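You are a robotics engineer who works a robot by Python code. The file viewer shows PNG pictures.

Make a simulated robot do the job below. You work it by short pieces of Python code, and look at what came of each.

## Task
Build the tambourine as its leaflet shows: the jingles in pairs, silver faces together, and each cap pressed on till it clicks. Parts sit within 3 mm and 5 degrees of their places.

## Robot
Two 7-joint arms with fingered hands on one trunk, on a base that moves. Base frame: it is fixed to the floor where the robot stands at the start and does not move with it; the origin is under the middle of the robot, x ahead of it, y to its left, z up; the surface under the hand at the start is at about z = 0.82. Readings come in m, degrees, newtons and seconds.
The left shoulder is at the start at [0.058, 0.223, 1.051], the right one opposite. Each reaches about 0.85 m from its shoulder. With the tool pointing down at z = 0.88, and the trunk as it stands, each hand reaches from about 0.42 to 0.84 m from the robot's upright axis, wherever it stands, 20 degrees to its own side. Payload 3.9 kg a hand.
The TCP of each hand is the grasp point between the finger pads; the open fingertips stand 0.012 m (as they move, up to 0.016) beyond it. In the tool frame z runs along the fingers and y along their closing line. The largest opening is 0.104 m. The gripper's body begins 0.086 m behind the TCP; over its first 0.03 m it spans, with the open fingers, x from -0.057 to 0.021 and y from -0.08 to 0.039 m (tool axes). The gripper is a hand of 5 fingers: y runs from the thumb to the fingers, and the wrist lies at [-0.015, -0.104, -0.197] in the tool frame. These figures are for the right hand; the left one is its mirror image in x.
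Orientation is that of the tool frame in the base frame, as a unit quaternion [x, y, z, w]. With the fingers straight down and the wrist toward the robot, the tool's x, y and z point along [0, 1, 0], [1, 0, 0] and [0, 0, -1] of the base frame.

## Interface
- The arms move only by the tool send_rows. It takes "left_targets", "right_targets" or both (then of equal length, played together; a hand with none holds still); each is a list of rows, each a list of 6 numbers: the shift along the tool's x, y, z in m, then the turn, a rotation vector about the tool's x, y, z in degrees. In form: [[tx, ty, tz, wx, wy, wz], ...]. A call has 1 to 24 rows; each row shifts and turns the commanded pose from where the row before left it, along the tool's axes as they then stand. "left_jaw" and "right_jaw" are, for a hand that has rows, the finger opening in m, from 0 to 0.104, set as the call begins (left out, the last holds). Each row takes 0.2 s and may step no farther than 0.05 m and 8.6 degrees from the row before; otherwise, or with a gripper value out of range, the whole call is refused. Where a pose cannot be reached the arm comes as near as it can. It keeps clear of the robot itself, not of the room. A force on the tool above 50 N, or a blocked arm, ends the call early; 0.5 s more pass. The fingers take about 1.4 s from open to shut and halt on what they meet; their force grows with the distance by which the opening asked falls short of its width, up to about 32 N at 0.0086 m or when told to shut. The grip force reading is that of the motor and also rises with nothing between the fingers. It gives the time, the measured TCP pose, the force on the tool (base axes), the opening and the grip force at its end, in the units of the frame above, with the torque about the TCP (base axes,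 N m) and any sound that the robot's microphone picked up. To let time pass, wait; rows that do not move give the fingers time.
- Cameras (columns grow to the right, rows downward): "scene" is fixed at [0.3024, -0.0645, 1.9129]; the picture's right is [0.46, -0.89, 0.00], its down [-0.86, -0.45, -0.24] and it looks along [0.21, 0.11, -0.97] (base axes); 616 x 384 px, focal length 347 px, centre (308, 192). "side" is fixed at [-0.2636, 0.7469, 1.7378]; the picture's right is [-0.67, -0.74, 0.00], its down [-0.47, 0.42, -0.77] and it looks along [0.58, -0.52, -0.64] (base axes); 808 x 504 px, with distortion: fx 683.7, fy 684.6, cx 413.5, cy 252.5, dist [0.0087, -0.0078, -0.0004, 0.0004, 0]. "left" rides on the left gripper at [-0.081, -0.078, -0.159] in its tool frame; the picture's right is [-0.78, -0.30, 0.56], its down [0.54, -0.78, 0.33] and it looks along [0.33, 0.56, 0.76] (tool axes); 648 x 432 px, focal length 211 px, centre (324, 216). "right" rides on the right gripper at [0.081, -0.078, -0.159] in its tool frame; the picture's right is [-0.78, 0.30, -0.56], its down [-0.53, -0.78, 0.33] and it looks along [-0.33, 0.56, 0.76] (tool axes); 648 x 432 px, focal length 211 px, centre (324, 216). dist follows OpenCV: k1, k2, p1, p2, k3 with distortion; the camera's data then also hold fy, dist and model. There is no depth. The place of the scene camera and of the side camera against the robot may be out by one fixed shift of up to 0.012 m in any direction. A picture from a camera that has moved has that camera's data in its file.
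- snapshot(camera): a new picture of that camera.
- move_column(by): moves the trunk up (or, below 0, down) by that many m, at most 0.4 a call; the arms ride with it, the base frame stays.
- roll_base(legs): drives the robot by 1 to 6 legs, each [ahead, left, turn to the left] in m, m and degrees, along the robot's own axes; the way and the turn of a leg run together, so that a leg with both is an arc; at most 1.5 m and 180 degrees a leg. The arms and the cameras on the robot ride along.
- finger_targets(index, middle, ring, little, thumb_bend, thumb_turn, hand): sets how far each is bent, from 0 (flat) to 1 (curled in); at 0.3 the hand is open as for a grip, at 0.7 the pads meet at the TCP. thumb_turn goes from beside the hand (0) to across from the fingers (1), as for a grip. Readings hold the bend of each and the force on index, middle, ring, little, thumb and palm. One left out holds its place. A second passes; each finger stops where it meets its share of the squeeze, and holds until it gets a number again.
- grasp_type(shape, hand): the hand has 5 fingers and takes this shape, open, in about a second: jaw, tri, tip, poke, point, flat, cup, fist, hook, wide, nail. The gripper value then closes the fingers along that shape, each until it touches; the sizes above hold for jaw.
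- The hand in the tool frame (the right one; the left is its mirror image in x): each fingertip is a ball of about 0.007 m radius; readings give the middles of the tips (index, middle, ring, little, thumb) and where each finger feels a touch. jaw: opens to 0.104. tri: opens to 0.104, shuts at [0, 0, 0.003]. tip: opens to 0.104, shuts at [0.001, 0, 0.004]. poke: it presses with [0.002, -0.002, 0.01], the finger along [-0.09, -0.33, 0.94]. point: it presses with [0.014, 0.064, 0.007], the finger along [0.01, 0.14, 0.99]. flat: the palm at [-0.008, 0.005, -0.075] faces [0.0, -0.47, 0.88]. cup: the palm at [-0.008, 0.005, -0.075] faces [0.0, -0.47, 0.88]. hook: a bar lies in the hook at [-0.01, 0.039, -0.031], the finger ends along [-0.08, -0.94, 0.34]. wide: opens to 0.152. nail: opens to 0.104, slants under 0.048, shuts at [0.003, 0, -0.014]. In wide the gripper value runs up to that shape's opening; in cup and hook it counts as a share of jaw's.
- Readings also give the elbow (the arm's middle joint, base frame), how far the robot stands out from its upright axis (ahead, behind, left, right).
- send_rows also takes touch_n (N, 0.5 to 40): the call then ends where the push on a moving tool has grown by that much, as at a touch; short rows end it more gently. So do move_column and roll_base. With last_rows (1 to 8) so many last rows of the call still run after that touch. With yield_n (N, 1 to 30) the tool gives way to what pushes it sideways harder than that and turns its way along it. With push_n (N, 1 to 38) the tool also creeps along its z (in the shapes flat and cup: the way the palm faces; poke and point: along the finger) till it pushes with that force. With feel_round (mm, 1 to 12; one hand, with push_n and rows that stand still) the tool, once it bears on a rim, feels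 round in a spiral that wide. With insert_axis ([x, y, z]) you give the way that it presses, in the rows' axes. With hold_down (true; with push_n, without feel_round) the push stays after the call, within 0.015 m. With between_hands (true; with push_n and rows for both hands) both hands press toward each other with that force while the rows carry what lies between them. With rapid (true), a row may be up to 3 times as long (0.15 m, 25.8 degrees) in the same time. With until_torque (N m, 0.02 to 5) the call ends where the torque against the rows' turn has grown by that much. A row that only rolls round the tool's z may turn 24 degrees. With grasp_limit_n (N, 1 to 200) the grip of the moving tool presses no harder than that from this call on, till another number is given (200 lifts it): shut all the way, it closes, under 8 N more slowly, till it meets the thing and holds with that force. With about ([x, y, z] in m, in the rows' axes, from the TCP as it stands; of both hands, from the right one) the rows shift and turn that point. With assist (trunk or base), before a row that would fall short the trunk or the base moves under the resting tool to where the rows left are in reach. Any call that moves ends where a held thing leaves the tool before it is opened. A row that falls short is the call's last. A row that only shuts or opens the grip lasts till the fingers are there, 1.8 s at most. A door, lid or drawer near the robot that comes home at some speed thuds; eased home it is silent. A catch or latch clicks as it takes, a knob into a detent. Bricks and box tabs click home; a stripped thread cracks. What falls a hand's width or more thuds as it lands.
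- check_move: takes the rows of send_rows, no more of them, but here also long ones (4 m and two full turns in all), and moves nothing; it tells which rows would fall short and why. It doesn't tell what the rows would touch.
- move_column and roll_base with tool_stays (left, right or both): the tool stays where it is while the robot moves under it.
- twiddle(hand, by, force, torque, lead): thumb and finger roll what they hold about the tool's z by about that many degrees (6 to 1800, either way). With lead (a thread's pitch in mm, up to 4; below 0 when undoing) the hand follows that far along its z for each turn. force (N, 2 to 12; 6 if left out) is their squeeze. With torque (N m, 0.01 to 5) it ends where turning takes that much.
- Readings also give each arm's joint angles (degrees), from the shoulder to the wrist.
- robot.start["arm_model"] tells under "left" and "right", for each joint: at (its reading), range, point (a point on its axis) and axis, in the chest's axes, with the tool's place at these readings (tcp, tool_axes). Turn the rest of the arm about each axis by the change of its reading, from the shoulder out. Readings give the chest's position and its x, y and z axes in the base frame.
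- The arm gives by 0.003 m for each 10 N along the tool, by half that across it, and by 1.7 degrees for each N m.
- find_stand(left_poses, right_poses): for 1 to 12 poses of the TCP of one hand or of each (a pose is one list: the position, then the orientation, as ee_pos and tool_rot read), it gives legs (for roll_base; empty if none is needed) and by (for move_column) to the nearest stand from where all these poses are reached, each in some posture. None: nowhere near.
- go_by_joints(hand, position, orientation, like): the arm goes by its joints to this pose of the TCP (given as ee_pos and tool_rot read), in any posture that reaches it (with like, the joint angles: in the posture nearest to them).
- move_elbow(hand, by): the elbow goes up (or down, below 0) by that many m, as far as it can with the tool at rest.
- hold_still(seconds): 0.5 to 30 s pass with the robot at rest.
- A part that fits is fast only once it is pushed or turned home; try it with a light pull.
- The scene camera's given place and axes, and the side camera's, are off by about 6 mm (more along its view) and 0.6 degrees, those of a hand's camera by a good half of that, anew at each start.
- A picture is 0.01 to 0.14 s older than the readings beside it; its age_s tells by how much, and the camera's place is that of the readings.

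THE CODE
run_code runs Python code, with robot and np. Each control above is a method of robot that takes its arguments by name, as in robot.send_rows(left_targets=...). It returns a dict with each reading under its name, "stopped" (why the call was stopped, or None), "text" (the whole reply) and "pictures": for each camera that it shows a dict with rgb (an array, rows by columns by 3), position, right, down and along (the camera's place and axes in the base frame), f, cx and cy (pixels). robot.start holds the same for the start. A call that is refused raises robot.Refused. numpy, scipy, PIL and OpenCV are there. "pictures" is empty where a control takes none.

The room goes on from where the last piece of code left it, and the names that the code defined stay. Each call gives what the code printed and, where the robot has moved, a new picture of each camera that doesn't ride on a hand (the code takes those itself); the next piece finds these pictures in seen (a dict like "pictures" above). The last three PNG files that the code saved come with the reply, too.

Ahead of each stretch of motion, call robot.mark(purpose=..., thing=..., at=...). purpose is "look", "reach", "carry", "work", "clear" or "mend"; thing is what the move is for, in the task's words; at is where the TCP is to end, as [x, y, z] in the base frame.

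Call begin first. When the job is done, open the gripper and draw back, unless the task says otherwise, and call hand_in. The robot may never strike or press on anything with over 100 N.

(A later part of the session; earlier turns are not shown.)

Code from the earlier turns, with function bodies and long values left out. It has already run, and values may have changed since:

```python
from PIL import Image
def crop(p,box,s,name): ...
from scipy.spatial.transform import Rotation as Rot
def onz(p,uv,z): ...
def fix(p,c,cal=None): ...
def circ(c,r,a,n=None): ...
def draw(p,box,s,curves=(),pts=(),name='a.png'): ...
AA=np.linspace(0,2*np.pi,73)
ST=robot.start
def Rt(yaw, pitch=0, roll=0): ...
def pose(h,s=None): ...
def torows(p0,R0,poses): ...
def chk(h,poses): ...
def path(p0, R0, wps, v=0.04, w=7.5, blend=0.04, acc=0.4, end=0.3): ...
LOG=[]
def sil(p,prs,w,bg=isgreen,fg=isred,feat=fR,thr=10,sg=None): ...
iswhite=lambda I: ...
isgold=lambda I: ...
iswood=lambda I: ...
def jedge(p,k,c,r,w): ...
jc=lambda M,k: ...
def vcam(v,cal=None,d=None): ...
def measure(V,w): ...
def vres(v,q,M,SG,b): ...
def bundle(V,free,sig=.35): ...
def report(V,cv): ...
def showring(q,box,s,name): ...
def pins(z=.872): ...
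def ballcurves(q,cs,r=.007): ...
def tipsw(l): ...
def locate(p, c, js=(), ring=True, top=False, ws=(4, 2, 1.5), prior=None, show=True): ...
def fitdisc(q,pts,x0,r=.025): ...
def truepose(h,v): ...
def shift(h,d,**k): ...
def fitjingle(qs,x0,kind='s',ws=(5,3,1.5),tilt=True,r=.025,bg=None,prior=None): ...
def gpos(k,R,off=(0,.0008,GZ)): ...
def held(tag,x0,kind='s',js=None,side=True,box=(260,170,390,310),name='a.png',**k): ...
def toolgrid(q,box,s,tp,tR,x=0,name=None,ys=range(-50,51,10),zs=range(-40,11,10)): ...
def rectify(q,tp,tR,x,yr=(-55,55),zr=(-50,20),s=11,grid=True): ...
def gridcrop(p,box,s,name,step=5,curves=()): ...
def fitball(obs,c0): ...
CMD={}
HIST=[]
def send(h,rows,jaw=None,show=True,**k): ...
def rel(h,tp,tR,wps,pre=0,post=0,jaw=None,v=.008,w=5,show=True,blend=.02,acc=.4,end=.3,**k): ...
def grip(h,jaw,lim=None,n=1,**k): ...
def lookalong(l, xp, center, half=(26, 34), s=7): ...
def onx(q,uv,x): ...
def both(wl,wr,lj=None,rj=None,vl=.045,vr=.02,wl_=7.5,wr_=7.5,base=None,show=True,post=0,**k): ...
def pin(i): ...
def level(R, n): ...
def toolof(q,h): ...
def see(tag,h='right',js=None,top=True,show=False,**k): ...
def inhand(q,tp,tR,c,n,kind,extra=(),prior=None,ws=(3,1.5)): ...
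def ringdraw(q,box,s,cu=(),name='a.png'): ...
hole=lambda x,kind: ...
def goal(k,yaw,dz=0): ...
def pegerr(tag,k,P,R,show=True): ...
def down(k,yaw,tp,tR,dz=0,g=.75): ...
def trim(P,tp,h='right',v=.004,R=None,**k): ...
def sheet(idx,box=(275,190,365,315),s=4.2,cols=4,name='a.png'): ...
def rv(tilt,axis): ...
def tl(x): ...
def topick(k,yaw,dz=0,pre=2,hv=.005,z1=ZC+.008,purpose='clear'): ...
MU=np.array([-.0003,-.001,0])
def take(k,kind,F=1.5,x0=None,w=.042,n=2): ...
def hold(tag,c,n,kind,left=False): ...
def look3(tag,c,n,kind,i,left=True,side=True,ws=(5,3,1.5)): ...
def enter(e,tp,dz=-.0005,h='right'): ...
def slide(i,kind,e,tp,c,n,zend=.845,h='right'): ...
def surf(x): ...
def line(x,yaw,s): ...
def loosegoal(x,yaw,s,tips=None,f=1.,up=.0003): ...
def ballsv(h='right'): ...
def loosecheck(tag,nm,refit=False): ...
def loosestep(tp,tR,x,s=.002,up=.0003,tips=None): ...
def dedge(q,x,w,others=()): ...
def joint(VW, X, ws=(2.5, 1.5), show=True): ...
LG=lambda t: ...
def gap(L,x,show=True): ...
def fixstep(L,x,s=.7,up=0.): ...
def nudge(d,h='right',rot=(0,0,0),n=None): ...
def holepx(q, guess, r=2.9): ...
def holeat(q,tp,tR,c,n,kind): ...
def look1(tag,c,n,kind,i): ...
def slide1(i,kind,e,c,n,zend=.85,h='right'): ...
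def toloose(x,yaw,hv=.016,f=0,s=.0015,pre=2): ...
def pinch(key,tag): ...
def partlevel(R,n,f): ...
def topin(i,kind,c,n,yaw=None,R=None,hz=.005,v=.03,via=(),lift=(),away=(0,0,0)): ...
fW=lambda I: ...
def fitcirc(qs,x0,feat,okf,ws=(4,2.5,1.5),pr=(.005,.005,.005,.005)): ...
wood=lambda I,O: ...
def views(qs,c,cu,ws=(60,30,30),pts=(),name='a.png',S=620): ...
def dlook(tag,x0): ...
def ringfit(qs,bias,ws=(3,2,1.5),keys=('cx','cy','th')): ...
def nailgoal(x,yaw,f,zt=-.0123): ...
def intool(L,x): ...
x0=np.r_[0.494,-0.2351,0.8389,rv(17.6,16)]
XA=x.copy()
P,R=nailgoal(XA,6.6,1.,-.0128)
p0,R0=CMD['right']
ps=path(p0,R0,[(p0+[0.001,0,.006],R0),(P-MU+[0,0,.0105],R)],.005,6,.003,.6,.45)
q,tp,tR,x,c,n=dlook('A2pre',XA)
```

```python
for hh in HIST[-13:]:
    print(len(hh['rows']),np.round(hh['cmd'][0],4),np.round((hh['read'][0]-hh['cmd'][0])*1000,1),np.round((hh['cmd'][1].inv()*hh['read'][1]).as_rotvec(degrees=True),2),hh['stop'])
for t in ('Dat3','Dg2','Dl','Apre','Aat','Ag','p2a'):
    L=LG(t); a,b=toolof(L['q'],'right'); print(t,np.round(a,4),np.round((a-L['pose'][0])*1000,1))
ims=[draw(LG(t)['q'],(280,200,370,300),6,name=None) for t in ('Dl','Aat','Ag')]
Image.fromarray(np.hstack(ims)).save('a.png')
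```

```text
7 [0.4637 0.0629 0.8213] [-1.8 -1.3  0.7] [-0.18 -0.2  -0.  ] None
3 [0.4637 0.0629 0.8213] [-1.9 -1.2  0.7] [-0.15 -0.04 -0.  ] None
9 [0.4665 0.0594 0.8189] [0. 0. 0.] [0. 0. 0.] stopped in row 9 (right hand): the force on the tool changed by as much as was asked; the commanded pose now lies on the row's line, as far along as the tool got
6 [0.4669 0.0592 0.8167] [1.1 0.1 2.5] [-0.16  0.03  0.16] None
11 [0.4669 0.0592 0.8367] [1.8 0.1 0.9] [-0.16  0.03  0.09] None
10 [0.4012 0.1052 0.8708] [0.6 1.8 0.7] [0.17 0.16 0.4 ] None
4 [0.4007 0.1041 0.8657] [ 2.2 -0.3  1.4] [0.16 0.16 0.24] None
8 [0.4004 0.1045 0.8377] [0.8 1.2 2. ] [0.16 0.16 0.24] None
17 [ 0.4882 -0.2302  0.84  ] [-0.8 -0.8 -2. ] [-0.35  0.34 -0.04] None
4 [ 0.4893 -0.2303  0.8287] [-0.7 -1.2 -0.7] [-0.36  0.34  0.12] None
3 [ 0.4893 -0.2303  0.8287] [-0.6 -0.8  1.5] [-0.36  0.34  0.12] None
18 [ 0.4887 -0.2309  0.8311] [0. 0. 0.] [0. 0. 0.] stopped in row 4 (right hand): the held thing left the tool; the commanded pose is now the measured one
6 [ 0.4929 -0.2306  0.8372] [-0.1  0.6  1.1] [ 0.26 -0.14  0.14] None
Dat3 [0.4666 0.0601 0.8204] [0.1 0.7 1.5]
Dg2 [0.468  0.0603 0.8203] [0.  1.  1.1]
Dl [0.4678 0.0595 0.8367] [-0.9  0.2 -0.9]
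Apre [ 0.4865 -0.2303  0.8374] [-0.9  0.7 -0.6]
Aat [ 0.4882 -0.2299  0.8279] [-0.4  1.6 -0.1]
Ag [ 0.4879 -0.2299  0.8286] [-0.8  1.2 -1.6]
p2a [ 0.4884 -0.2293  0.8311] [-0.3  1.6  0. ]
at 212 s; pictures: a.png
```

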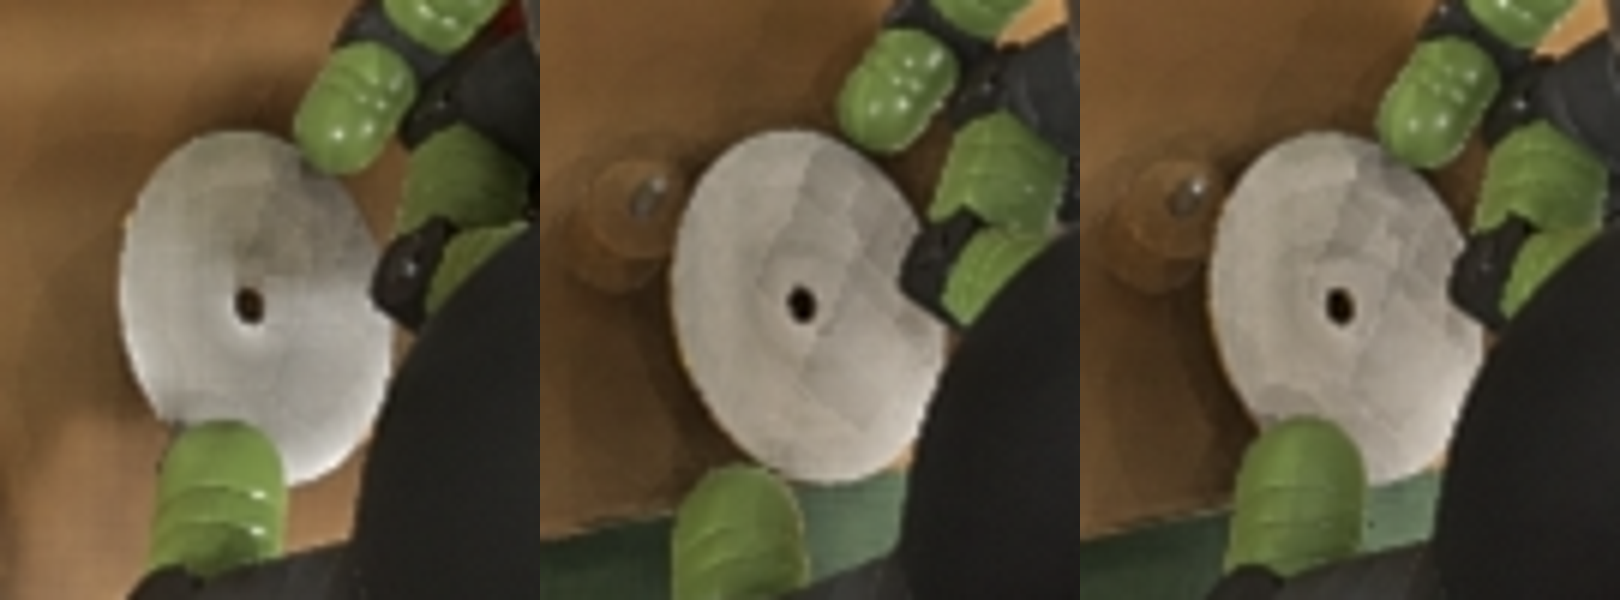

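```python
XA=x.copy(); XA[2]=.8392
P,R=nailgoal(XA,6.6,1.,-.0128)
r=trim(P,tp,v=.004)
q,tp,tR,x,c,n=dlook('A2at',XA); print(np.round((tp-P)*1000,1))
```

```text
step [ -0.4  -0.8 -10.3]
t 213.2 stop None pos [ 0.4945 -0.2298  0.8273] F [-0.4, 0.5, -0.1] w 0.0539 g 0.0 ff [0.0, 0.0, 0.1, 0.1, 0.0, 0.1] q [103.4, 71.0, -102.8, 119.5, 66.5, -44.1, 58.1]
   read-cmd [2.  1.6 0.4]
jingle [ 0.4943 -0.2347  0.838 ] tilt [20.5  1.6] n [106] rms 0.49 sd [0.3 0.1 0.5] [0.6 0.5]
jingle [ 0.4939 -0.235   0.8393] tilt [17.1  2.4] n [89, 2, 120] rms 0.23 sd [0.1 0.1 0.2] [0.3 0.3]
[ 0.4939 -0.235   0.8393] tilt 17.3 axis 8.1 R 0.2923033951441874 in tool [ -1.9  -0.  -12.8] [ 0.002  0.026 -1.   ] balls [[-0.2, 35.4, -13.4], [-0.9, -32.8, -13.9]] z 0.840974973739701 0.8401106214525527
[1.3 2.2 0.8]
at 213 s; pictures: scene, side, a.png
```

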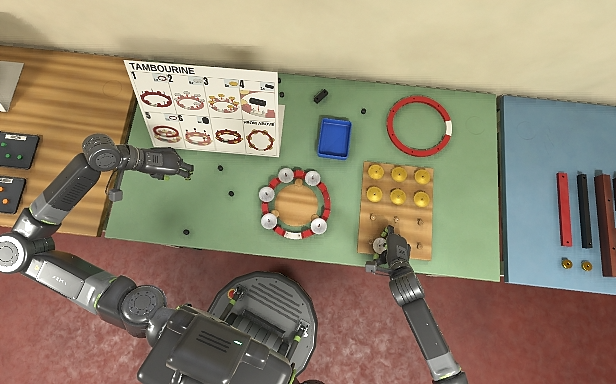

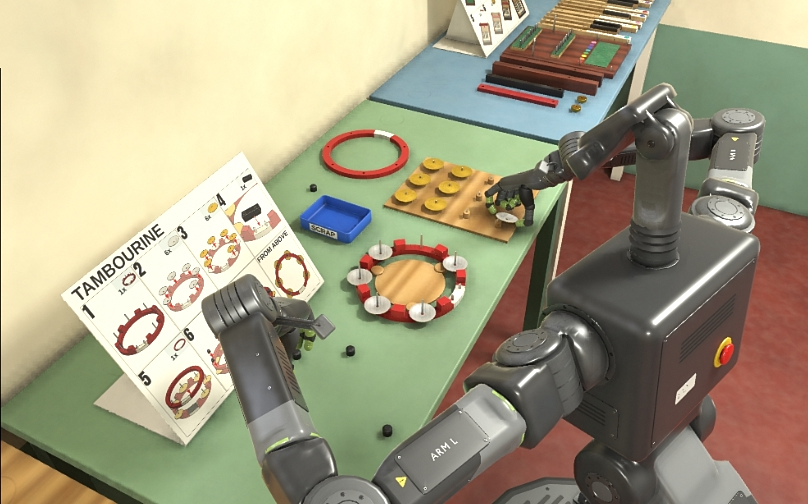

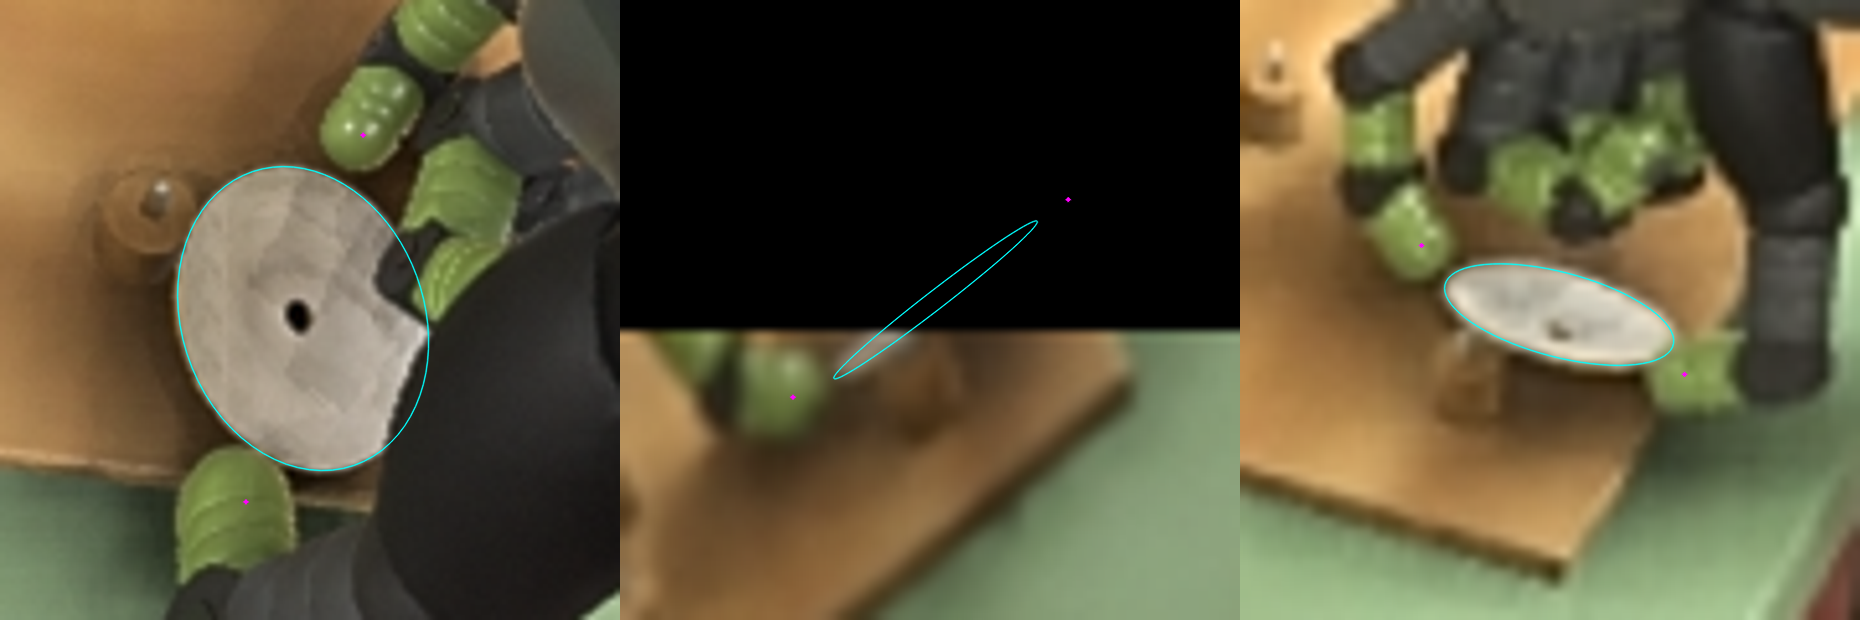

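```python
r=send('right',[[-.001,-.0006,.0004]]*2)
q,tp,tR=see('A2at2'); print('in tool',np.round(tR.inv().apply(XA[:3]-tp)*1000,1))
```

```text
Traceback (most recent call last):
  File "code146", line 1, in <module>
    r=send('right',[[-.001,-.0006,.0004]]*2)
  File "code38", line 9, in send
    q0=np.array(ST[h+'_joint angles']); r=upd(robot.send_rows(**a,**k),show,h); p,R=CMD[h]
                                              ~~~~~~~~~~~~~~~^^^^^^^^^
Refused: a row must be a list of 6 entries
at 213 s; pictures: none, as the robot has not moved
```

```python
r=send('right',[[-.001,-.0006,.0004,0,0,0]]*2)
q,tp,tR=see('A2at2'); print('in tool',np.round(tR.inv().apply(XA[:3]-tp)*1000,1))
```

```text
t 214.1 stop None pos [ 0.4911 -0.2322  0.8268] F [1.3, 2.7, 1.6] w 0.0538 g 0.2 ff [1.4, 0.2, 3.1, 0.0, 0.0, 0.1] q [103.1, 71.5, -102.8, 119.9, 66.1, -43.8, 57.9]
   read-cmd [-0.4  1.   1.3]
in tool [ -0.8   1.8 -13.9]
at 214 s; pictures: scene, side
```

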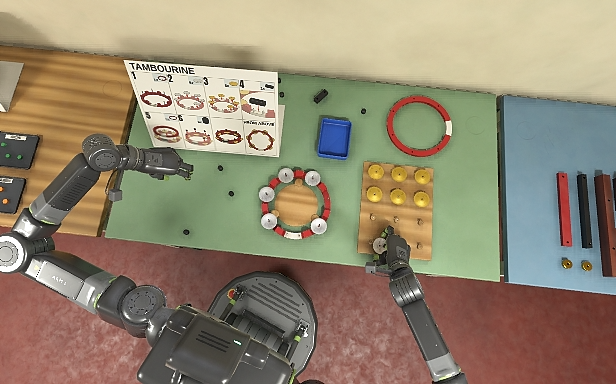

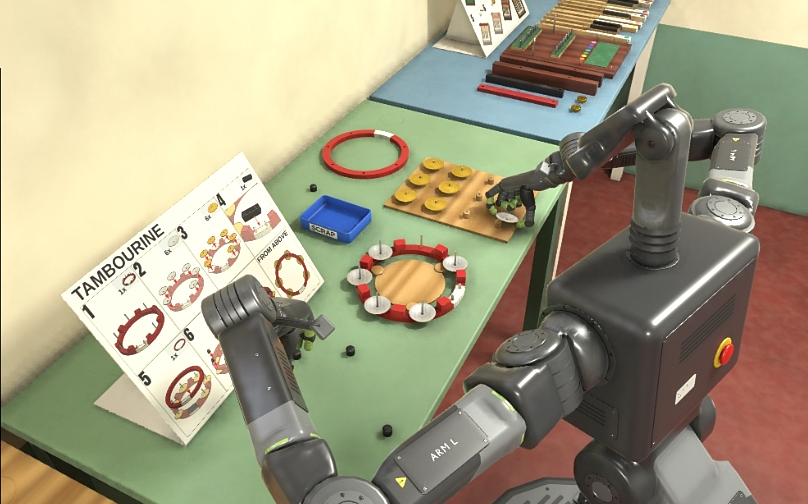

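```python
print(ST['right_touch'] if 'right_touch' in ST else [k for k in ST if 'touch' in k])
r=grip('right',.037,3,n=3)
q,tp,tR,x,c,n=dlook('A2g',XA)
```

```text
[[-0.0039, 0.0312, -0.0021], None, [-0.0359, 0.0232, -0.0347], None, None]
t 215.5 stop None pos [ 0.4907 -0.2318  0.8263] F [-0.1, 3.3, 0.2] w 0.0407 g 3.1 ff [0.2, 0.0, 2.7, 0.0, 0.1, 0.0] q [103.1, 71.4, -102.9, 119.9, 66.1, -43.9, 58.0]
   read-cmd [-0.8  1.4  0.8]
   tips [0.0009, 0.026, -0.0143] [-0.0091, -0.0049, -0.0528] [0.0008, -0.0285, -0.0155] [('right_touch', [None, None, [-0.0358, 0.0215, -0.0352], None, None])]
jingle [ 0.4903 -0.2352  0.8402] tilt [30.4 -6.9] n [71] rms 0.67 sd [0.4 0.1 0.7] [0.6 0.8]
jingle [ 0.4938 -0.2357  0.835 ] tilt [ 29.5 -14.1] n [52, 0, 40] rms 0.45 sd [0.3 0.1 0.3] [0.4 0.8]
[ 0.4938 -0.2357  0.835 ] tilt 32.7 axis -25.6 R 0.2930000336938543 in tool [ -3.    1.9 -10.8] [-0.188 -0.271 -0.944] balls [[0.6, 27.4, -17.4], [0.5, -27.2, -18.6]] z 0.8428137181075331 0.8430100888811132
at 216 s; pictures: scene, side, a.png
```

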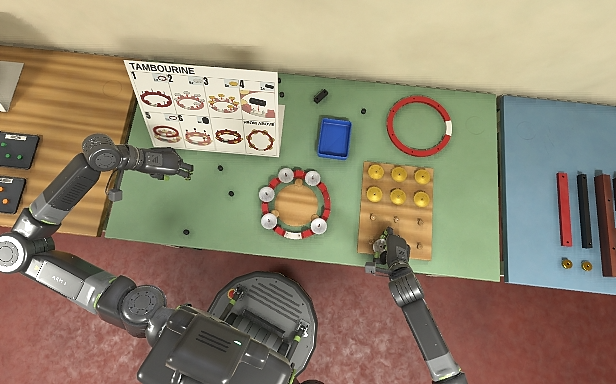

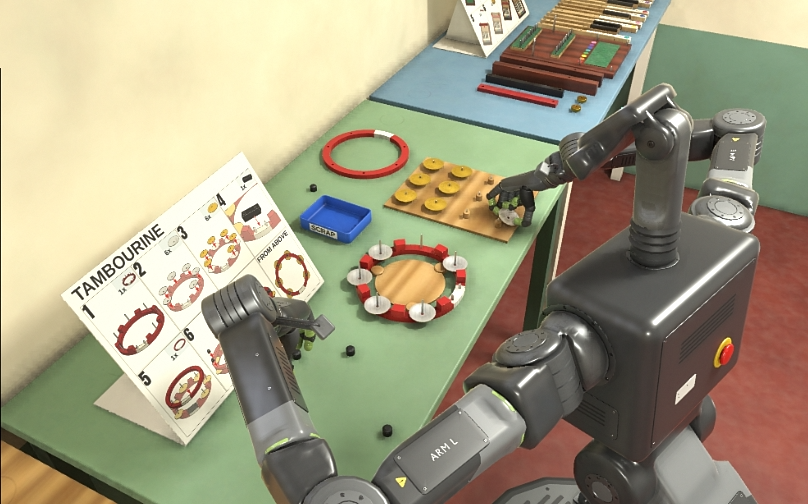

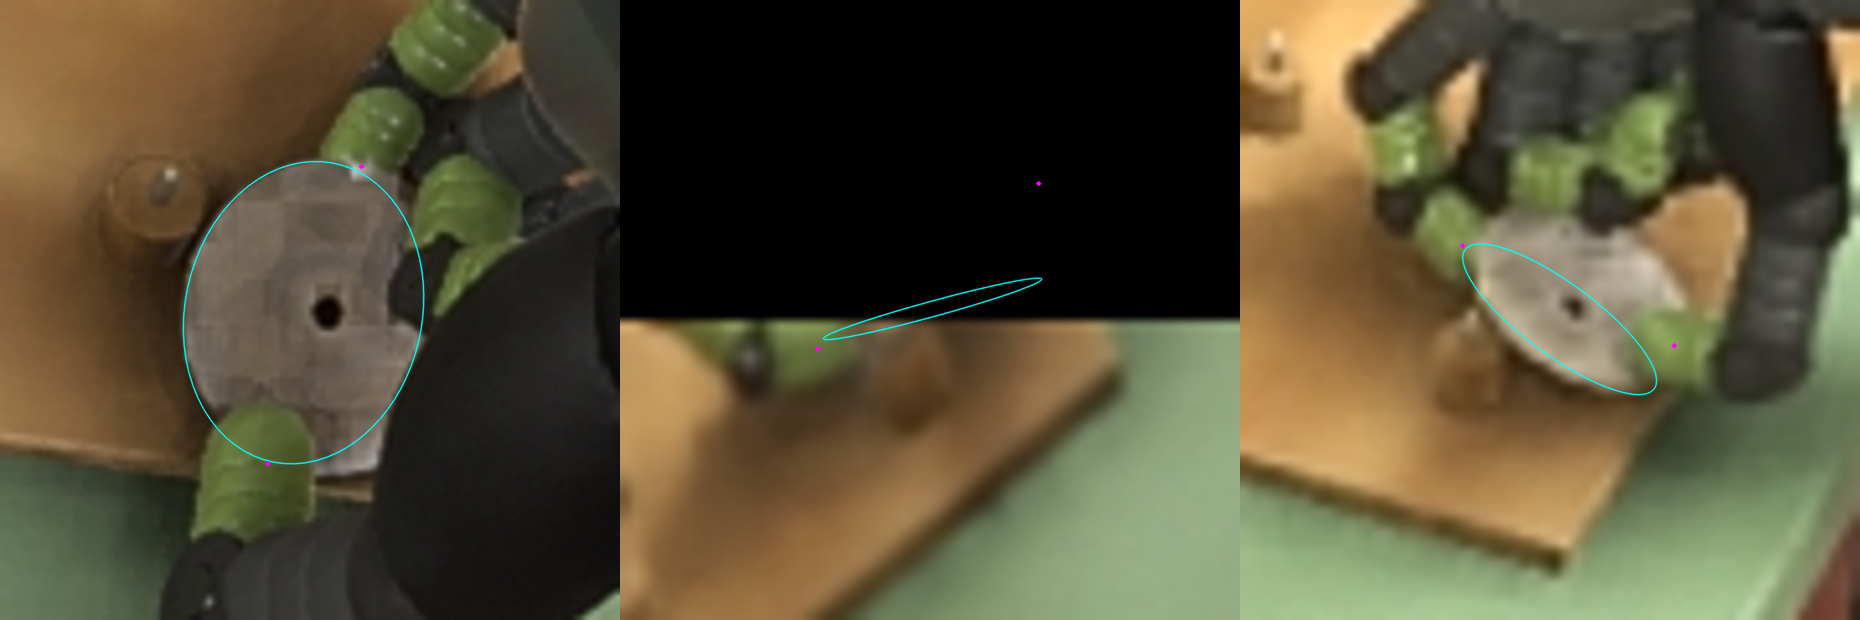

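```python
qs_=fix(robot.snapshot(camera='side')['pictures']['side'],'side')
best=[]
for ax in (-60,-90,-120,-150):
  for ti in (15,28):
    x0=np.r_[.493,-.238,.841,rv(ti,ax)]
    x=fitjingle([q,qs_],x0,'s',ws=(6,4,3,2,1.5)); best.append(x)
x=best[5]
views([q,qs_],x[:3],[circ(x[:3],.025,AA,x[3:])],ws=(60,30),S=900)
crop(q,(270,190,390,310),9,'b.png')
```

```text
jingle [ 0.4923 -0.2383  0.8408] tilt [  9.4 -19.1] n [50, 93] rms 0.38 sd [0.2 0.1 0.3] [0.7 0.9]
jingle [ 0.4923 -0.2383  0.8408] tilt [  9.4 -19.2] n [50, 93] rms 0.38 sd [0.2 0.1 0.3] [0.7 0.9]
jingle [ 0.4923 -0.2383  0.8408] tilt [  9.4 -19.1] n [50, 93] rms 0.38 sd [0.2 0.1 0.3] [0.7 0.9]
jingle [ 0.4923 -0.2383  0.8408] tilt [  9.4 -19.2] n [50, 93] rms 0.38 sd [0.2 0.1 0.3] [0.7 0.9]
jingle [ 0.4923 -0.2383  0.8408] tilt [  9.4 -19.1] n [50, 93] rms 0.38 sd [0.2 0.1 0.3] [0.7 0.9]
jingle [ 0.4923 -0.2383  0.8408] tilt [  9.4 -19.2] n [50, 93] rms 0.38 sd [0.2 0.1 0.3] [0.7 0.9]
jingle [ 0.4923 -0.2383  0.8408] tilt [  9.4 -19.1] n [50, 93] rms 0.38 sd [0.2 0.1 0.3] [0.7 0.9]
jingle [ 0.4923 -0.2383  0.8408] tilt [  9.4 -19.1] n [50, 93] rms 0.38 sd [0.2 0.1 0.3] [0.7 0.9]
at 216 s; pictures: a.png, b.png
```

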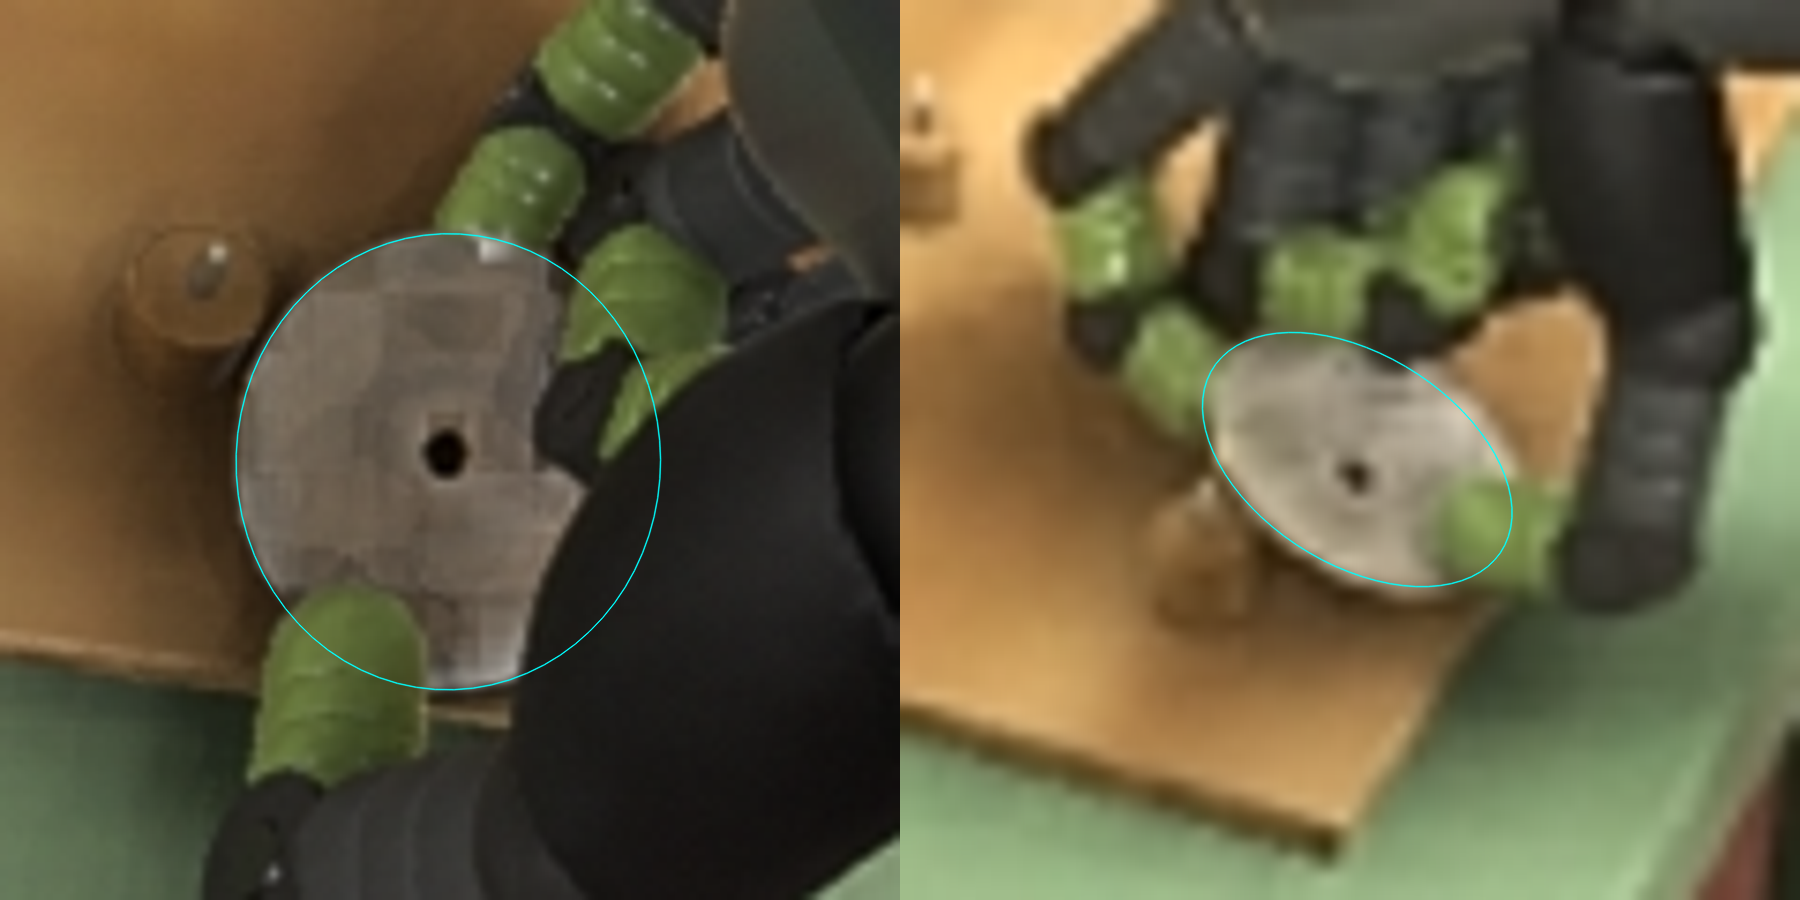

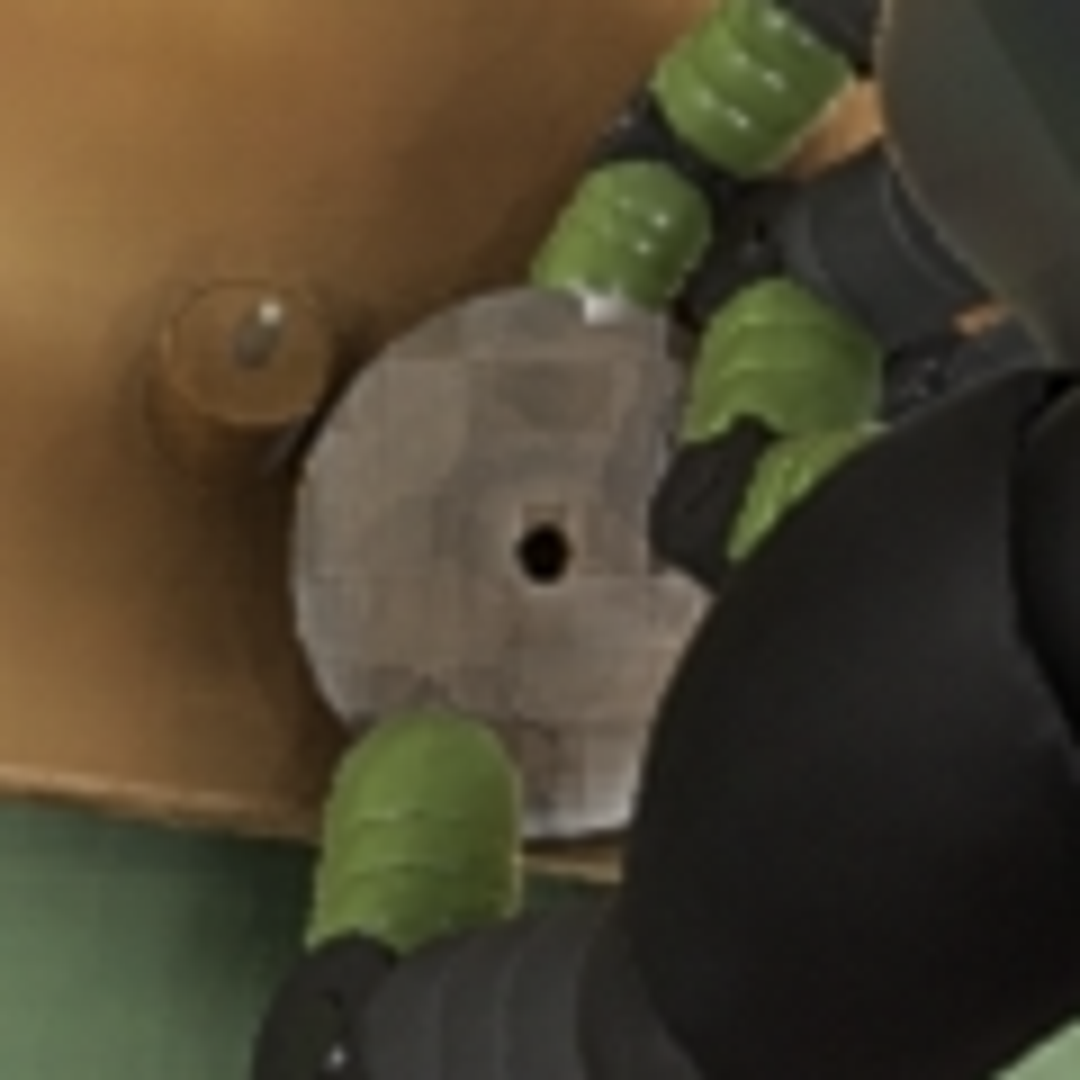

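```python
E=onz(q,np.array([[270,275.0],[300,279.3],[338.9,284.4]]),.8304); print('tray edge',E, 'dist',[(np.array([.4935,-.238])-e[:2])@[np.cos(np.radians(21.3)),np.sin(np.radians(21.3))] for e in E])
XF=np.r_[.4935,-.2378,.8359,0,0]
R=Rt(-15)*Rot.from_rotvec([-1.2,0,0],degrees=True); P=XF[:3]-R.apply([0,.0013,0]); P[2]=.8290
p0,R0=CMD['right']
robot.mark(purpose='mend',thing='silver-up jingle that slid off its peg',at=[float(P[0]),float(P[1]),.823])
ps=[(p0+[0,.0005,.0003],R0),(p0+[0,.001,.0006],R0),(p0+[0,.001,.001],R0)]
ps+=path(ps[-1][0],R0,[(P-MU,R)],.005,6.5,.003,.6,.45)
print(len(ps)); r=send('right',torows(p0,R0,ps),.054)
q,tp,tR,x,c,n=dlook('A3pre',XF)
```

```text
tray edge [[ 0.4543 -0.2038  0.8304]
 [ 0.4627 -0.2258  0.8304]
 [ 0.4747 -0.2566  0.8304]] dist [np.float64(0.024070558832343627), np.float64(0.02431565866233327), np.float64(0.02427362912800566)]
9
t 218.3 stop None pos [ 0.493  -0.2367  0.829 ] F [-0.4, -0.2, 0.4] w 0.0537 g 0.0 ff [0.0, 0.0, 0.1, 0.1, 0.0, 0.0] q [106.4, 57.8, -103.9, 124.9, 49.8, -78.0, 88.8]
   read-cmd [ 0.5 -0.2  0. ]
jingle [ 0.4928 -0.2389  0.836 ] tilt [ 0.4 -0.2] n [113] rms 0.37 sd [0.2 0.3 0.4] [0.4 0.4]
jingle [ 0.4927 -0.2386  0.8364] tilt [0.4 0.1] n [104, 20, 102] rms 0.21 sd [0.1 0.2 0.3] [0.3 0.4]
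[ 0.4927 -0.2386  0.8364] tilt 0.4 axis 20.2 R 0.2958719593196967 in tool [-2.9  1.7 -7.6] [-0.008  0.023 -1.   ] balls [[0.0, 35.8, -11.9], [-0.8, -34.4, -13.9]] z 0.8413540197090725 0.842002229953005
at 218 s; pictures: scene, side, a.png
```

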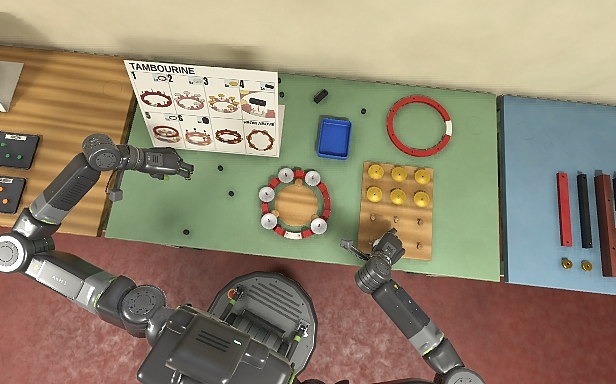

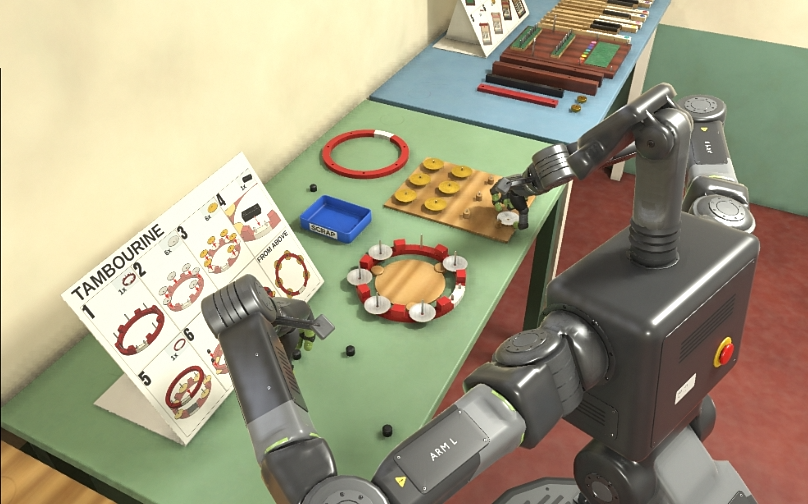

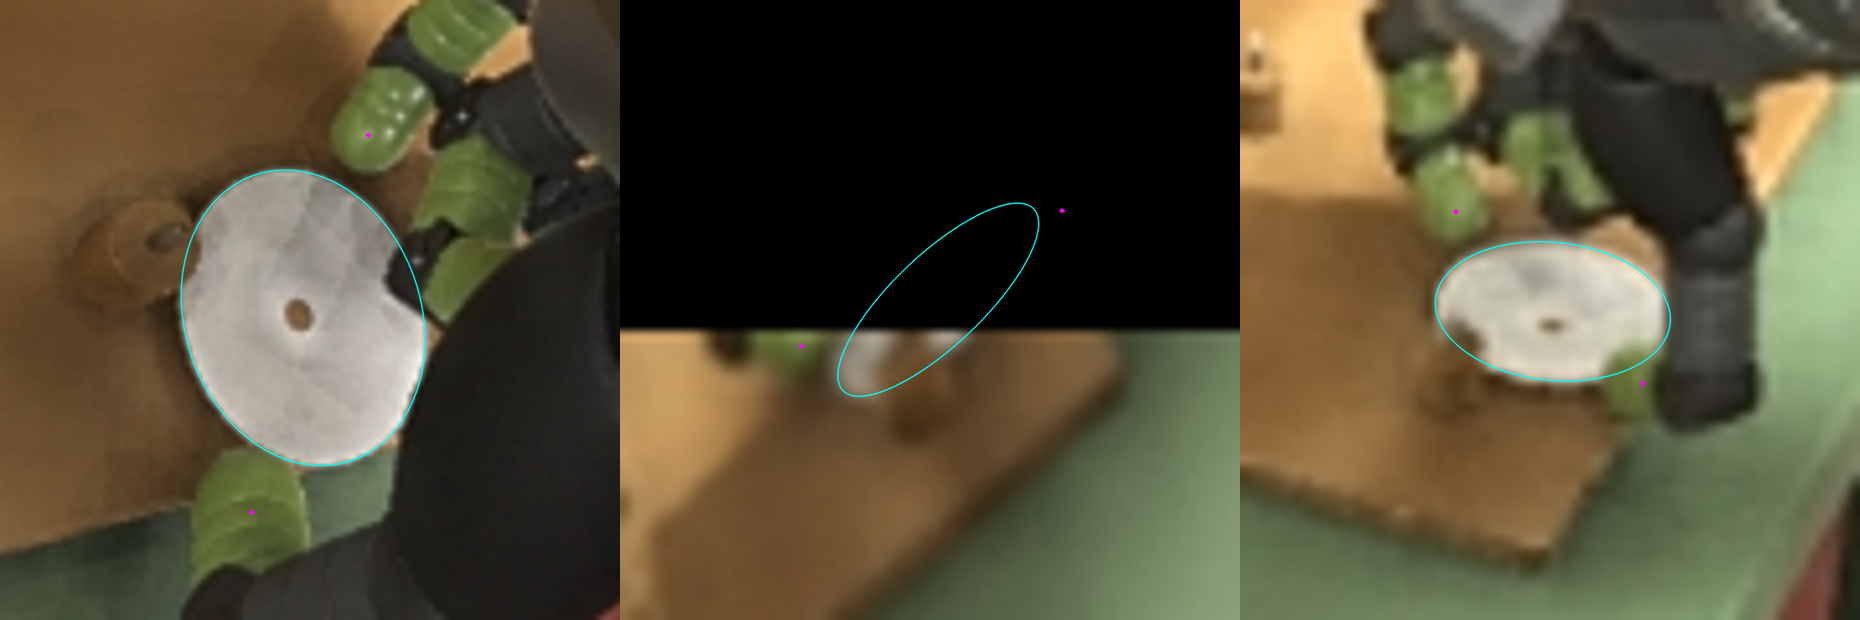

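```python
XF=np.r_[.4927,-.2387,.8362,0,0]
P=XF[:3]-R.apply([0.0003,.0014,0]); P[2]=.8243
p0,R0=CMD['right']; d=P-tp; rho=np.exp(-np.linalg.norm(d)/.011); st=P-MU-rho*(tp-p0-MU)-p0; print(st*1000)
r=send('right',torows(p0,R0,[(p0+st*f,R0) for f in ([.6,.6,.25],[1,1,.55],[1,1,.85],[1,1,1])]),.0505)
q,tp,tR,x,c,n=dlook('A3at',XF); print(ST['right_touch'],tp)
```

```text
[-0.8049 -2.3876 -4.558 ]
t 219.4 stop None pos [ 0.4916 -0.2372  0.8267] F [-0.6, -0.7, 0.3] w 0.0505 g 0.0 ff [0.0, 0.0, 0.1, 0.0, 0.0, 0.1] q [106.0, 58.2, -104.1, 124.8, 49.3, -77.5, 88.5]
   read-cmd [-0.1  1.7  2.3]
jingle [ 0.493  -0.239   0.8358] tilt [ 0.3 -0.3] n [112] rms 0.4 sd [0.2 0.3 0.4] [0.5 0.4]
jingle [ 0.4927 -0.2387  0.8363] tilt [ 0.4 -0.1] n [101, 19, 102] rms 0.24 sd [0.1 0.2 0.3] [0.3 0.4]
[ 0.4927 -0.2387  0.8363] tilt 0.4 axis -13.3 R 0.2959787079082452 in tool [ -0.7   1.5 -10.7] [-0.011  0.018 -1.   ] balls [[-0.5, 33.6, -14.8], [-0.9, -31.4, -15.8]] z 0.8409827256222246 0.8408160301471933
Traceback (most recent call last):
  File "code151", line 5, in <module>
    q,tp,tR,x,c,n=dlook('A3at',XF); print(ST['right_touch'],tp)
                                          ~~^^^^^^^^^^^^^^^
KeyError: 'right_touch'
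at 219 s; pictures: scene, side, a.png
```

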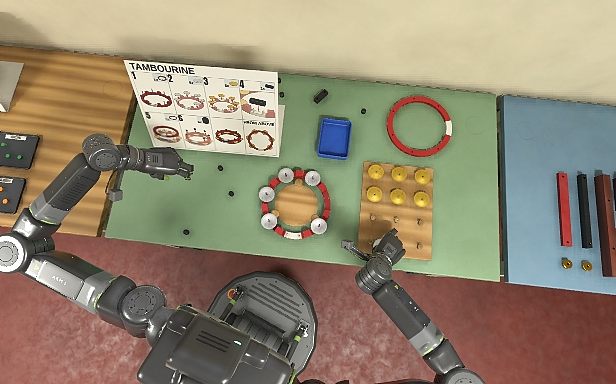

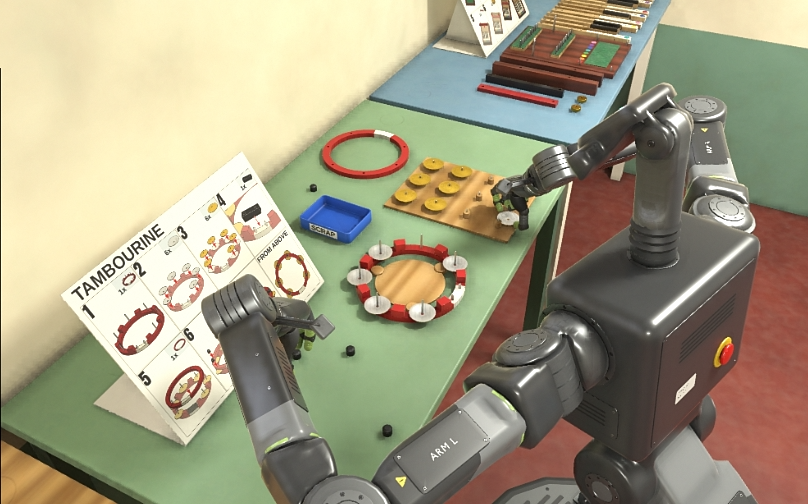

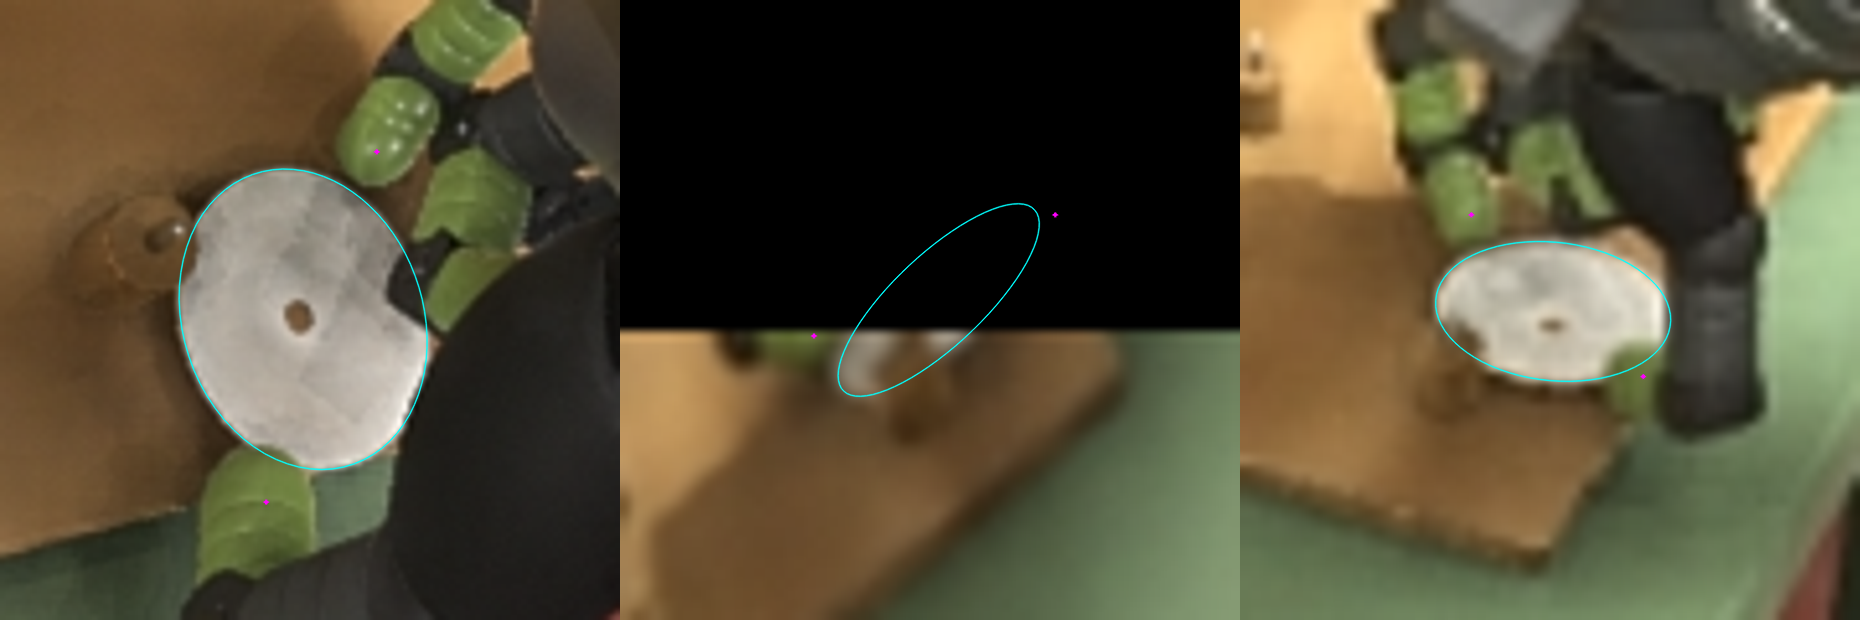

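```python
r=send('right',[[-.0002,0,.0009,0,0,0]]*2+[[0,0,.0007,0,0,0]]*3,touch_n=1.5)
q,tp,tR=see('A3at2'); print(ST.get('right_touch'),tp,'in tool',np.round(tR.inv().apply(XF[:3]-tp)*1000,1))
```

```text
t 220.6 stop stopped in row 4 (right hand): the force on the tool changed by as much as was asked; the commanded pose now lies on the row's line, as far along as the tool got pos [ 0.4912 -0.2407  0.8241] F [-0.3, 0.6, 1.0] w 0.0507 g 0.1 ff [0.1, 0.0, 0.1, 0.0, 1.0, 0.0] q [105.7, 58.4, -104.1, 125.0, 49.1, -77.5, 88.5]
   read-cmd [0. 0. 0.]
[None, None, None, None, [-0.0006, -0.0294, -0.0038]] [ 0.4903 -0.2386  0.8243] in tool [  0.5   2.6 -11.9]
at 221 s; pictures: scene, side
```

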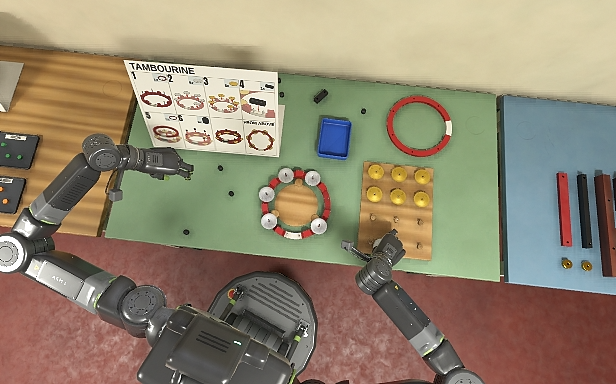

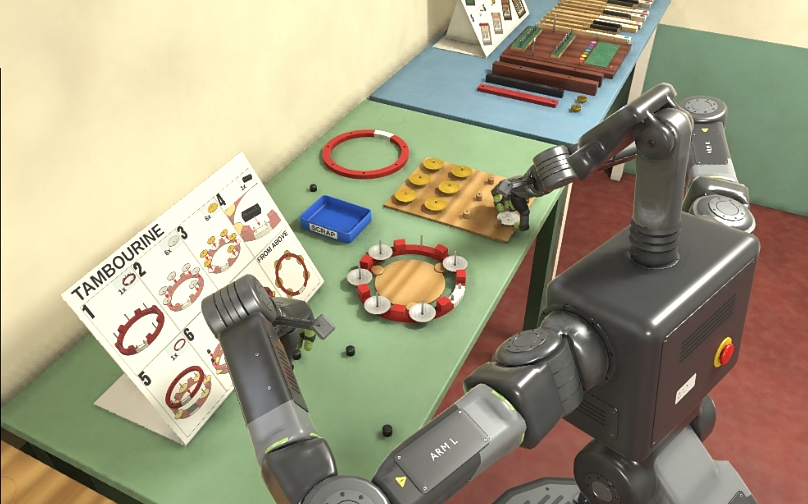

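```python
r=send('right',[[0,.0004,.0012,.4,0,0]]*2+[[0.]*6]*3,.037,grasp_limit_n=3)
print(ST.get('right_touch'),ST['right_fingertips'])
q,tp,tR,x,c,n=dlook('A3g',XF)
```

```text
t 221.8 stop None pos [ 0.492  -0.2391  0.8233] F [0.1, 0.5, 3.9] w 0.0426 g 2.7 ff [3.3, 0.0, 0.0, 0.0, 4.0, 0.1] q [105.7, 58.3, -103.9, 124.3, 49.9, -77.2, 87.9]
   read-cmd [-0.   1.8  1.6]
[[0.0023, 0.0254, -0.0086], None, None, None, [0.0003, -0.0251, -0.0086]] [[0.001, 0.0288, -0.0141], [-0.0084, -0.0044, -0.053], [-0.0247, -0.007, -0.0599], [-0.0366, -0.0083, -0.0662], [0.0008, -0.0286, -0.0155]]
jingle [ 0.4922 -0.2388  0.8358] tilt [ 2.5 -1.2] n [99] rms 0.49 sd [0.2 0.3 0.5] [0.6 0.5]
jingle [ 0.4922 -0.2387  0.8362] tilt [ 1.  -0.1] n [88, 19, 95] rms 0.34 sd [0.1 0.2 0.3] [0.4 0.4]
[ 0.4922 -0.2387  0.8362] tilt 1.0 axis -5.2 R 0.29600531380981143 in tool [  0.    1.2 -12.6] [-0.02  0.01 -1.  ] balls [[0.7, 30.2, -17.2], [0.5, -27.2, -18.6]] z 0.8410560078818141 0.8420560771981864
at 222 s; pictures: scene, side, a.png
```

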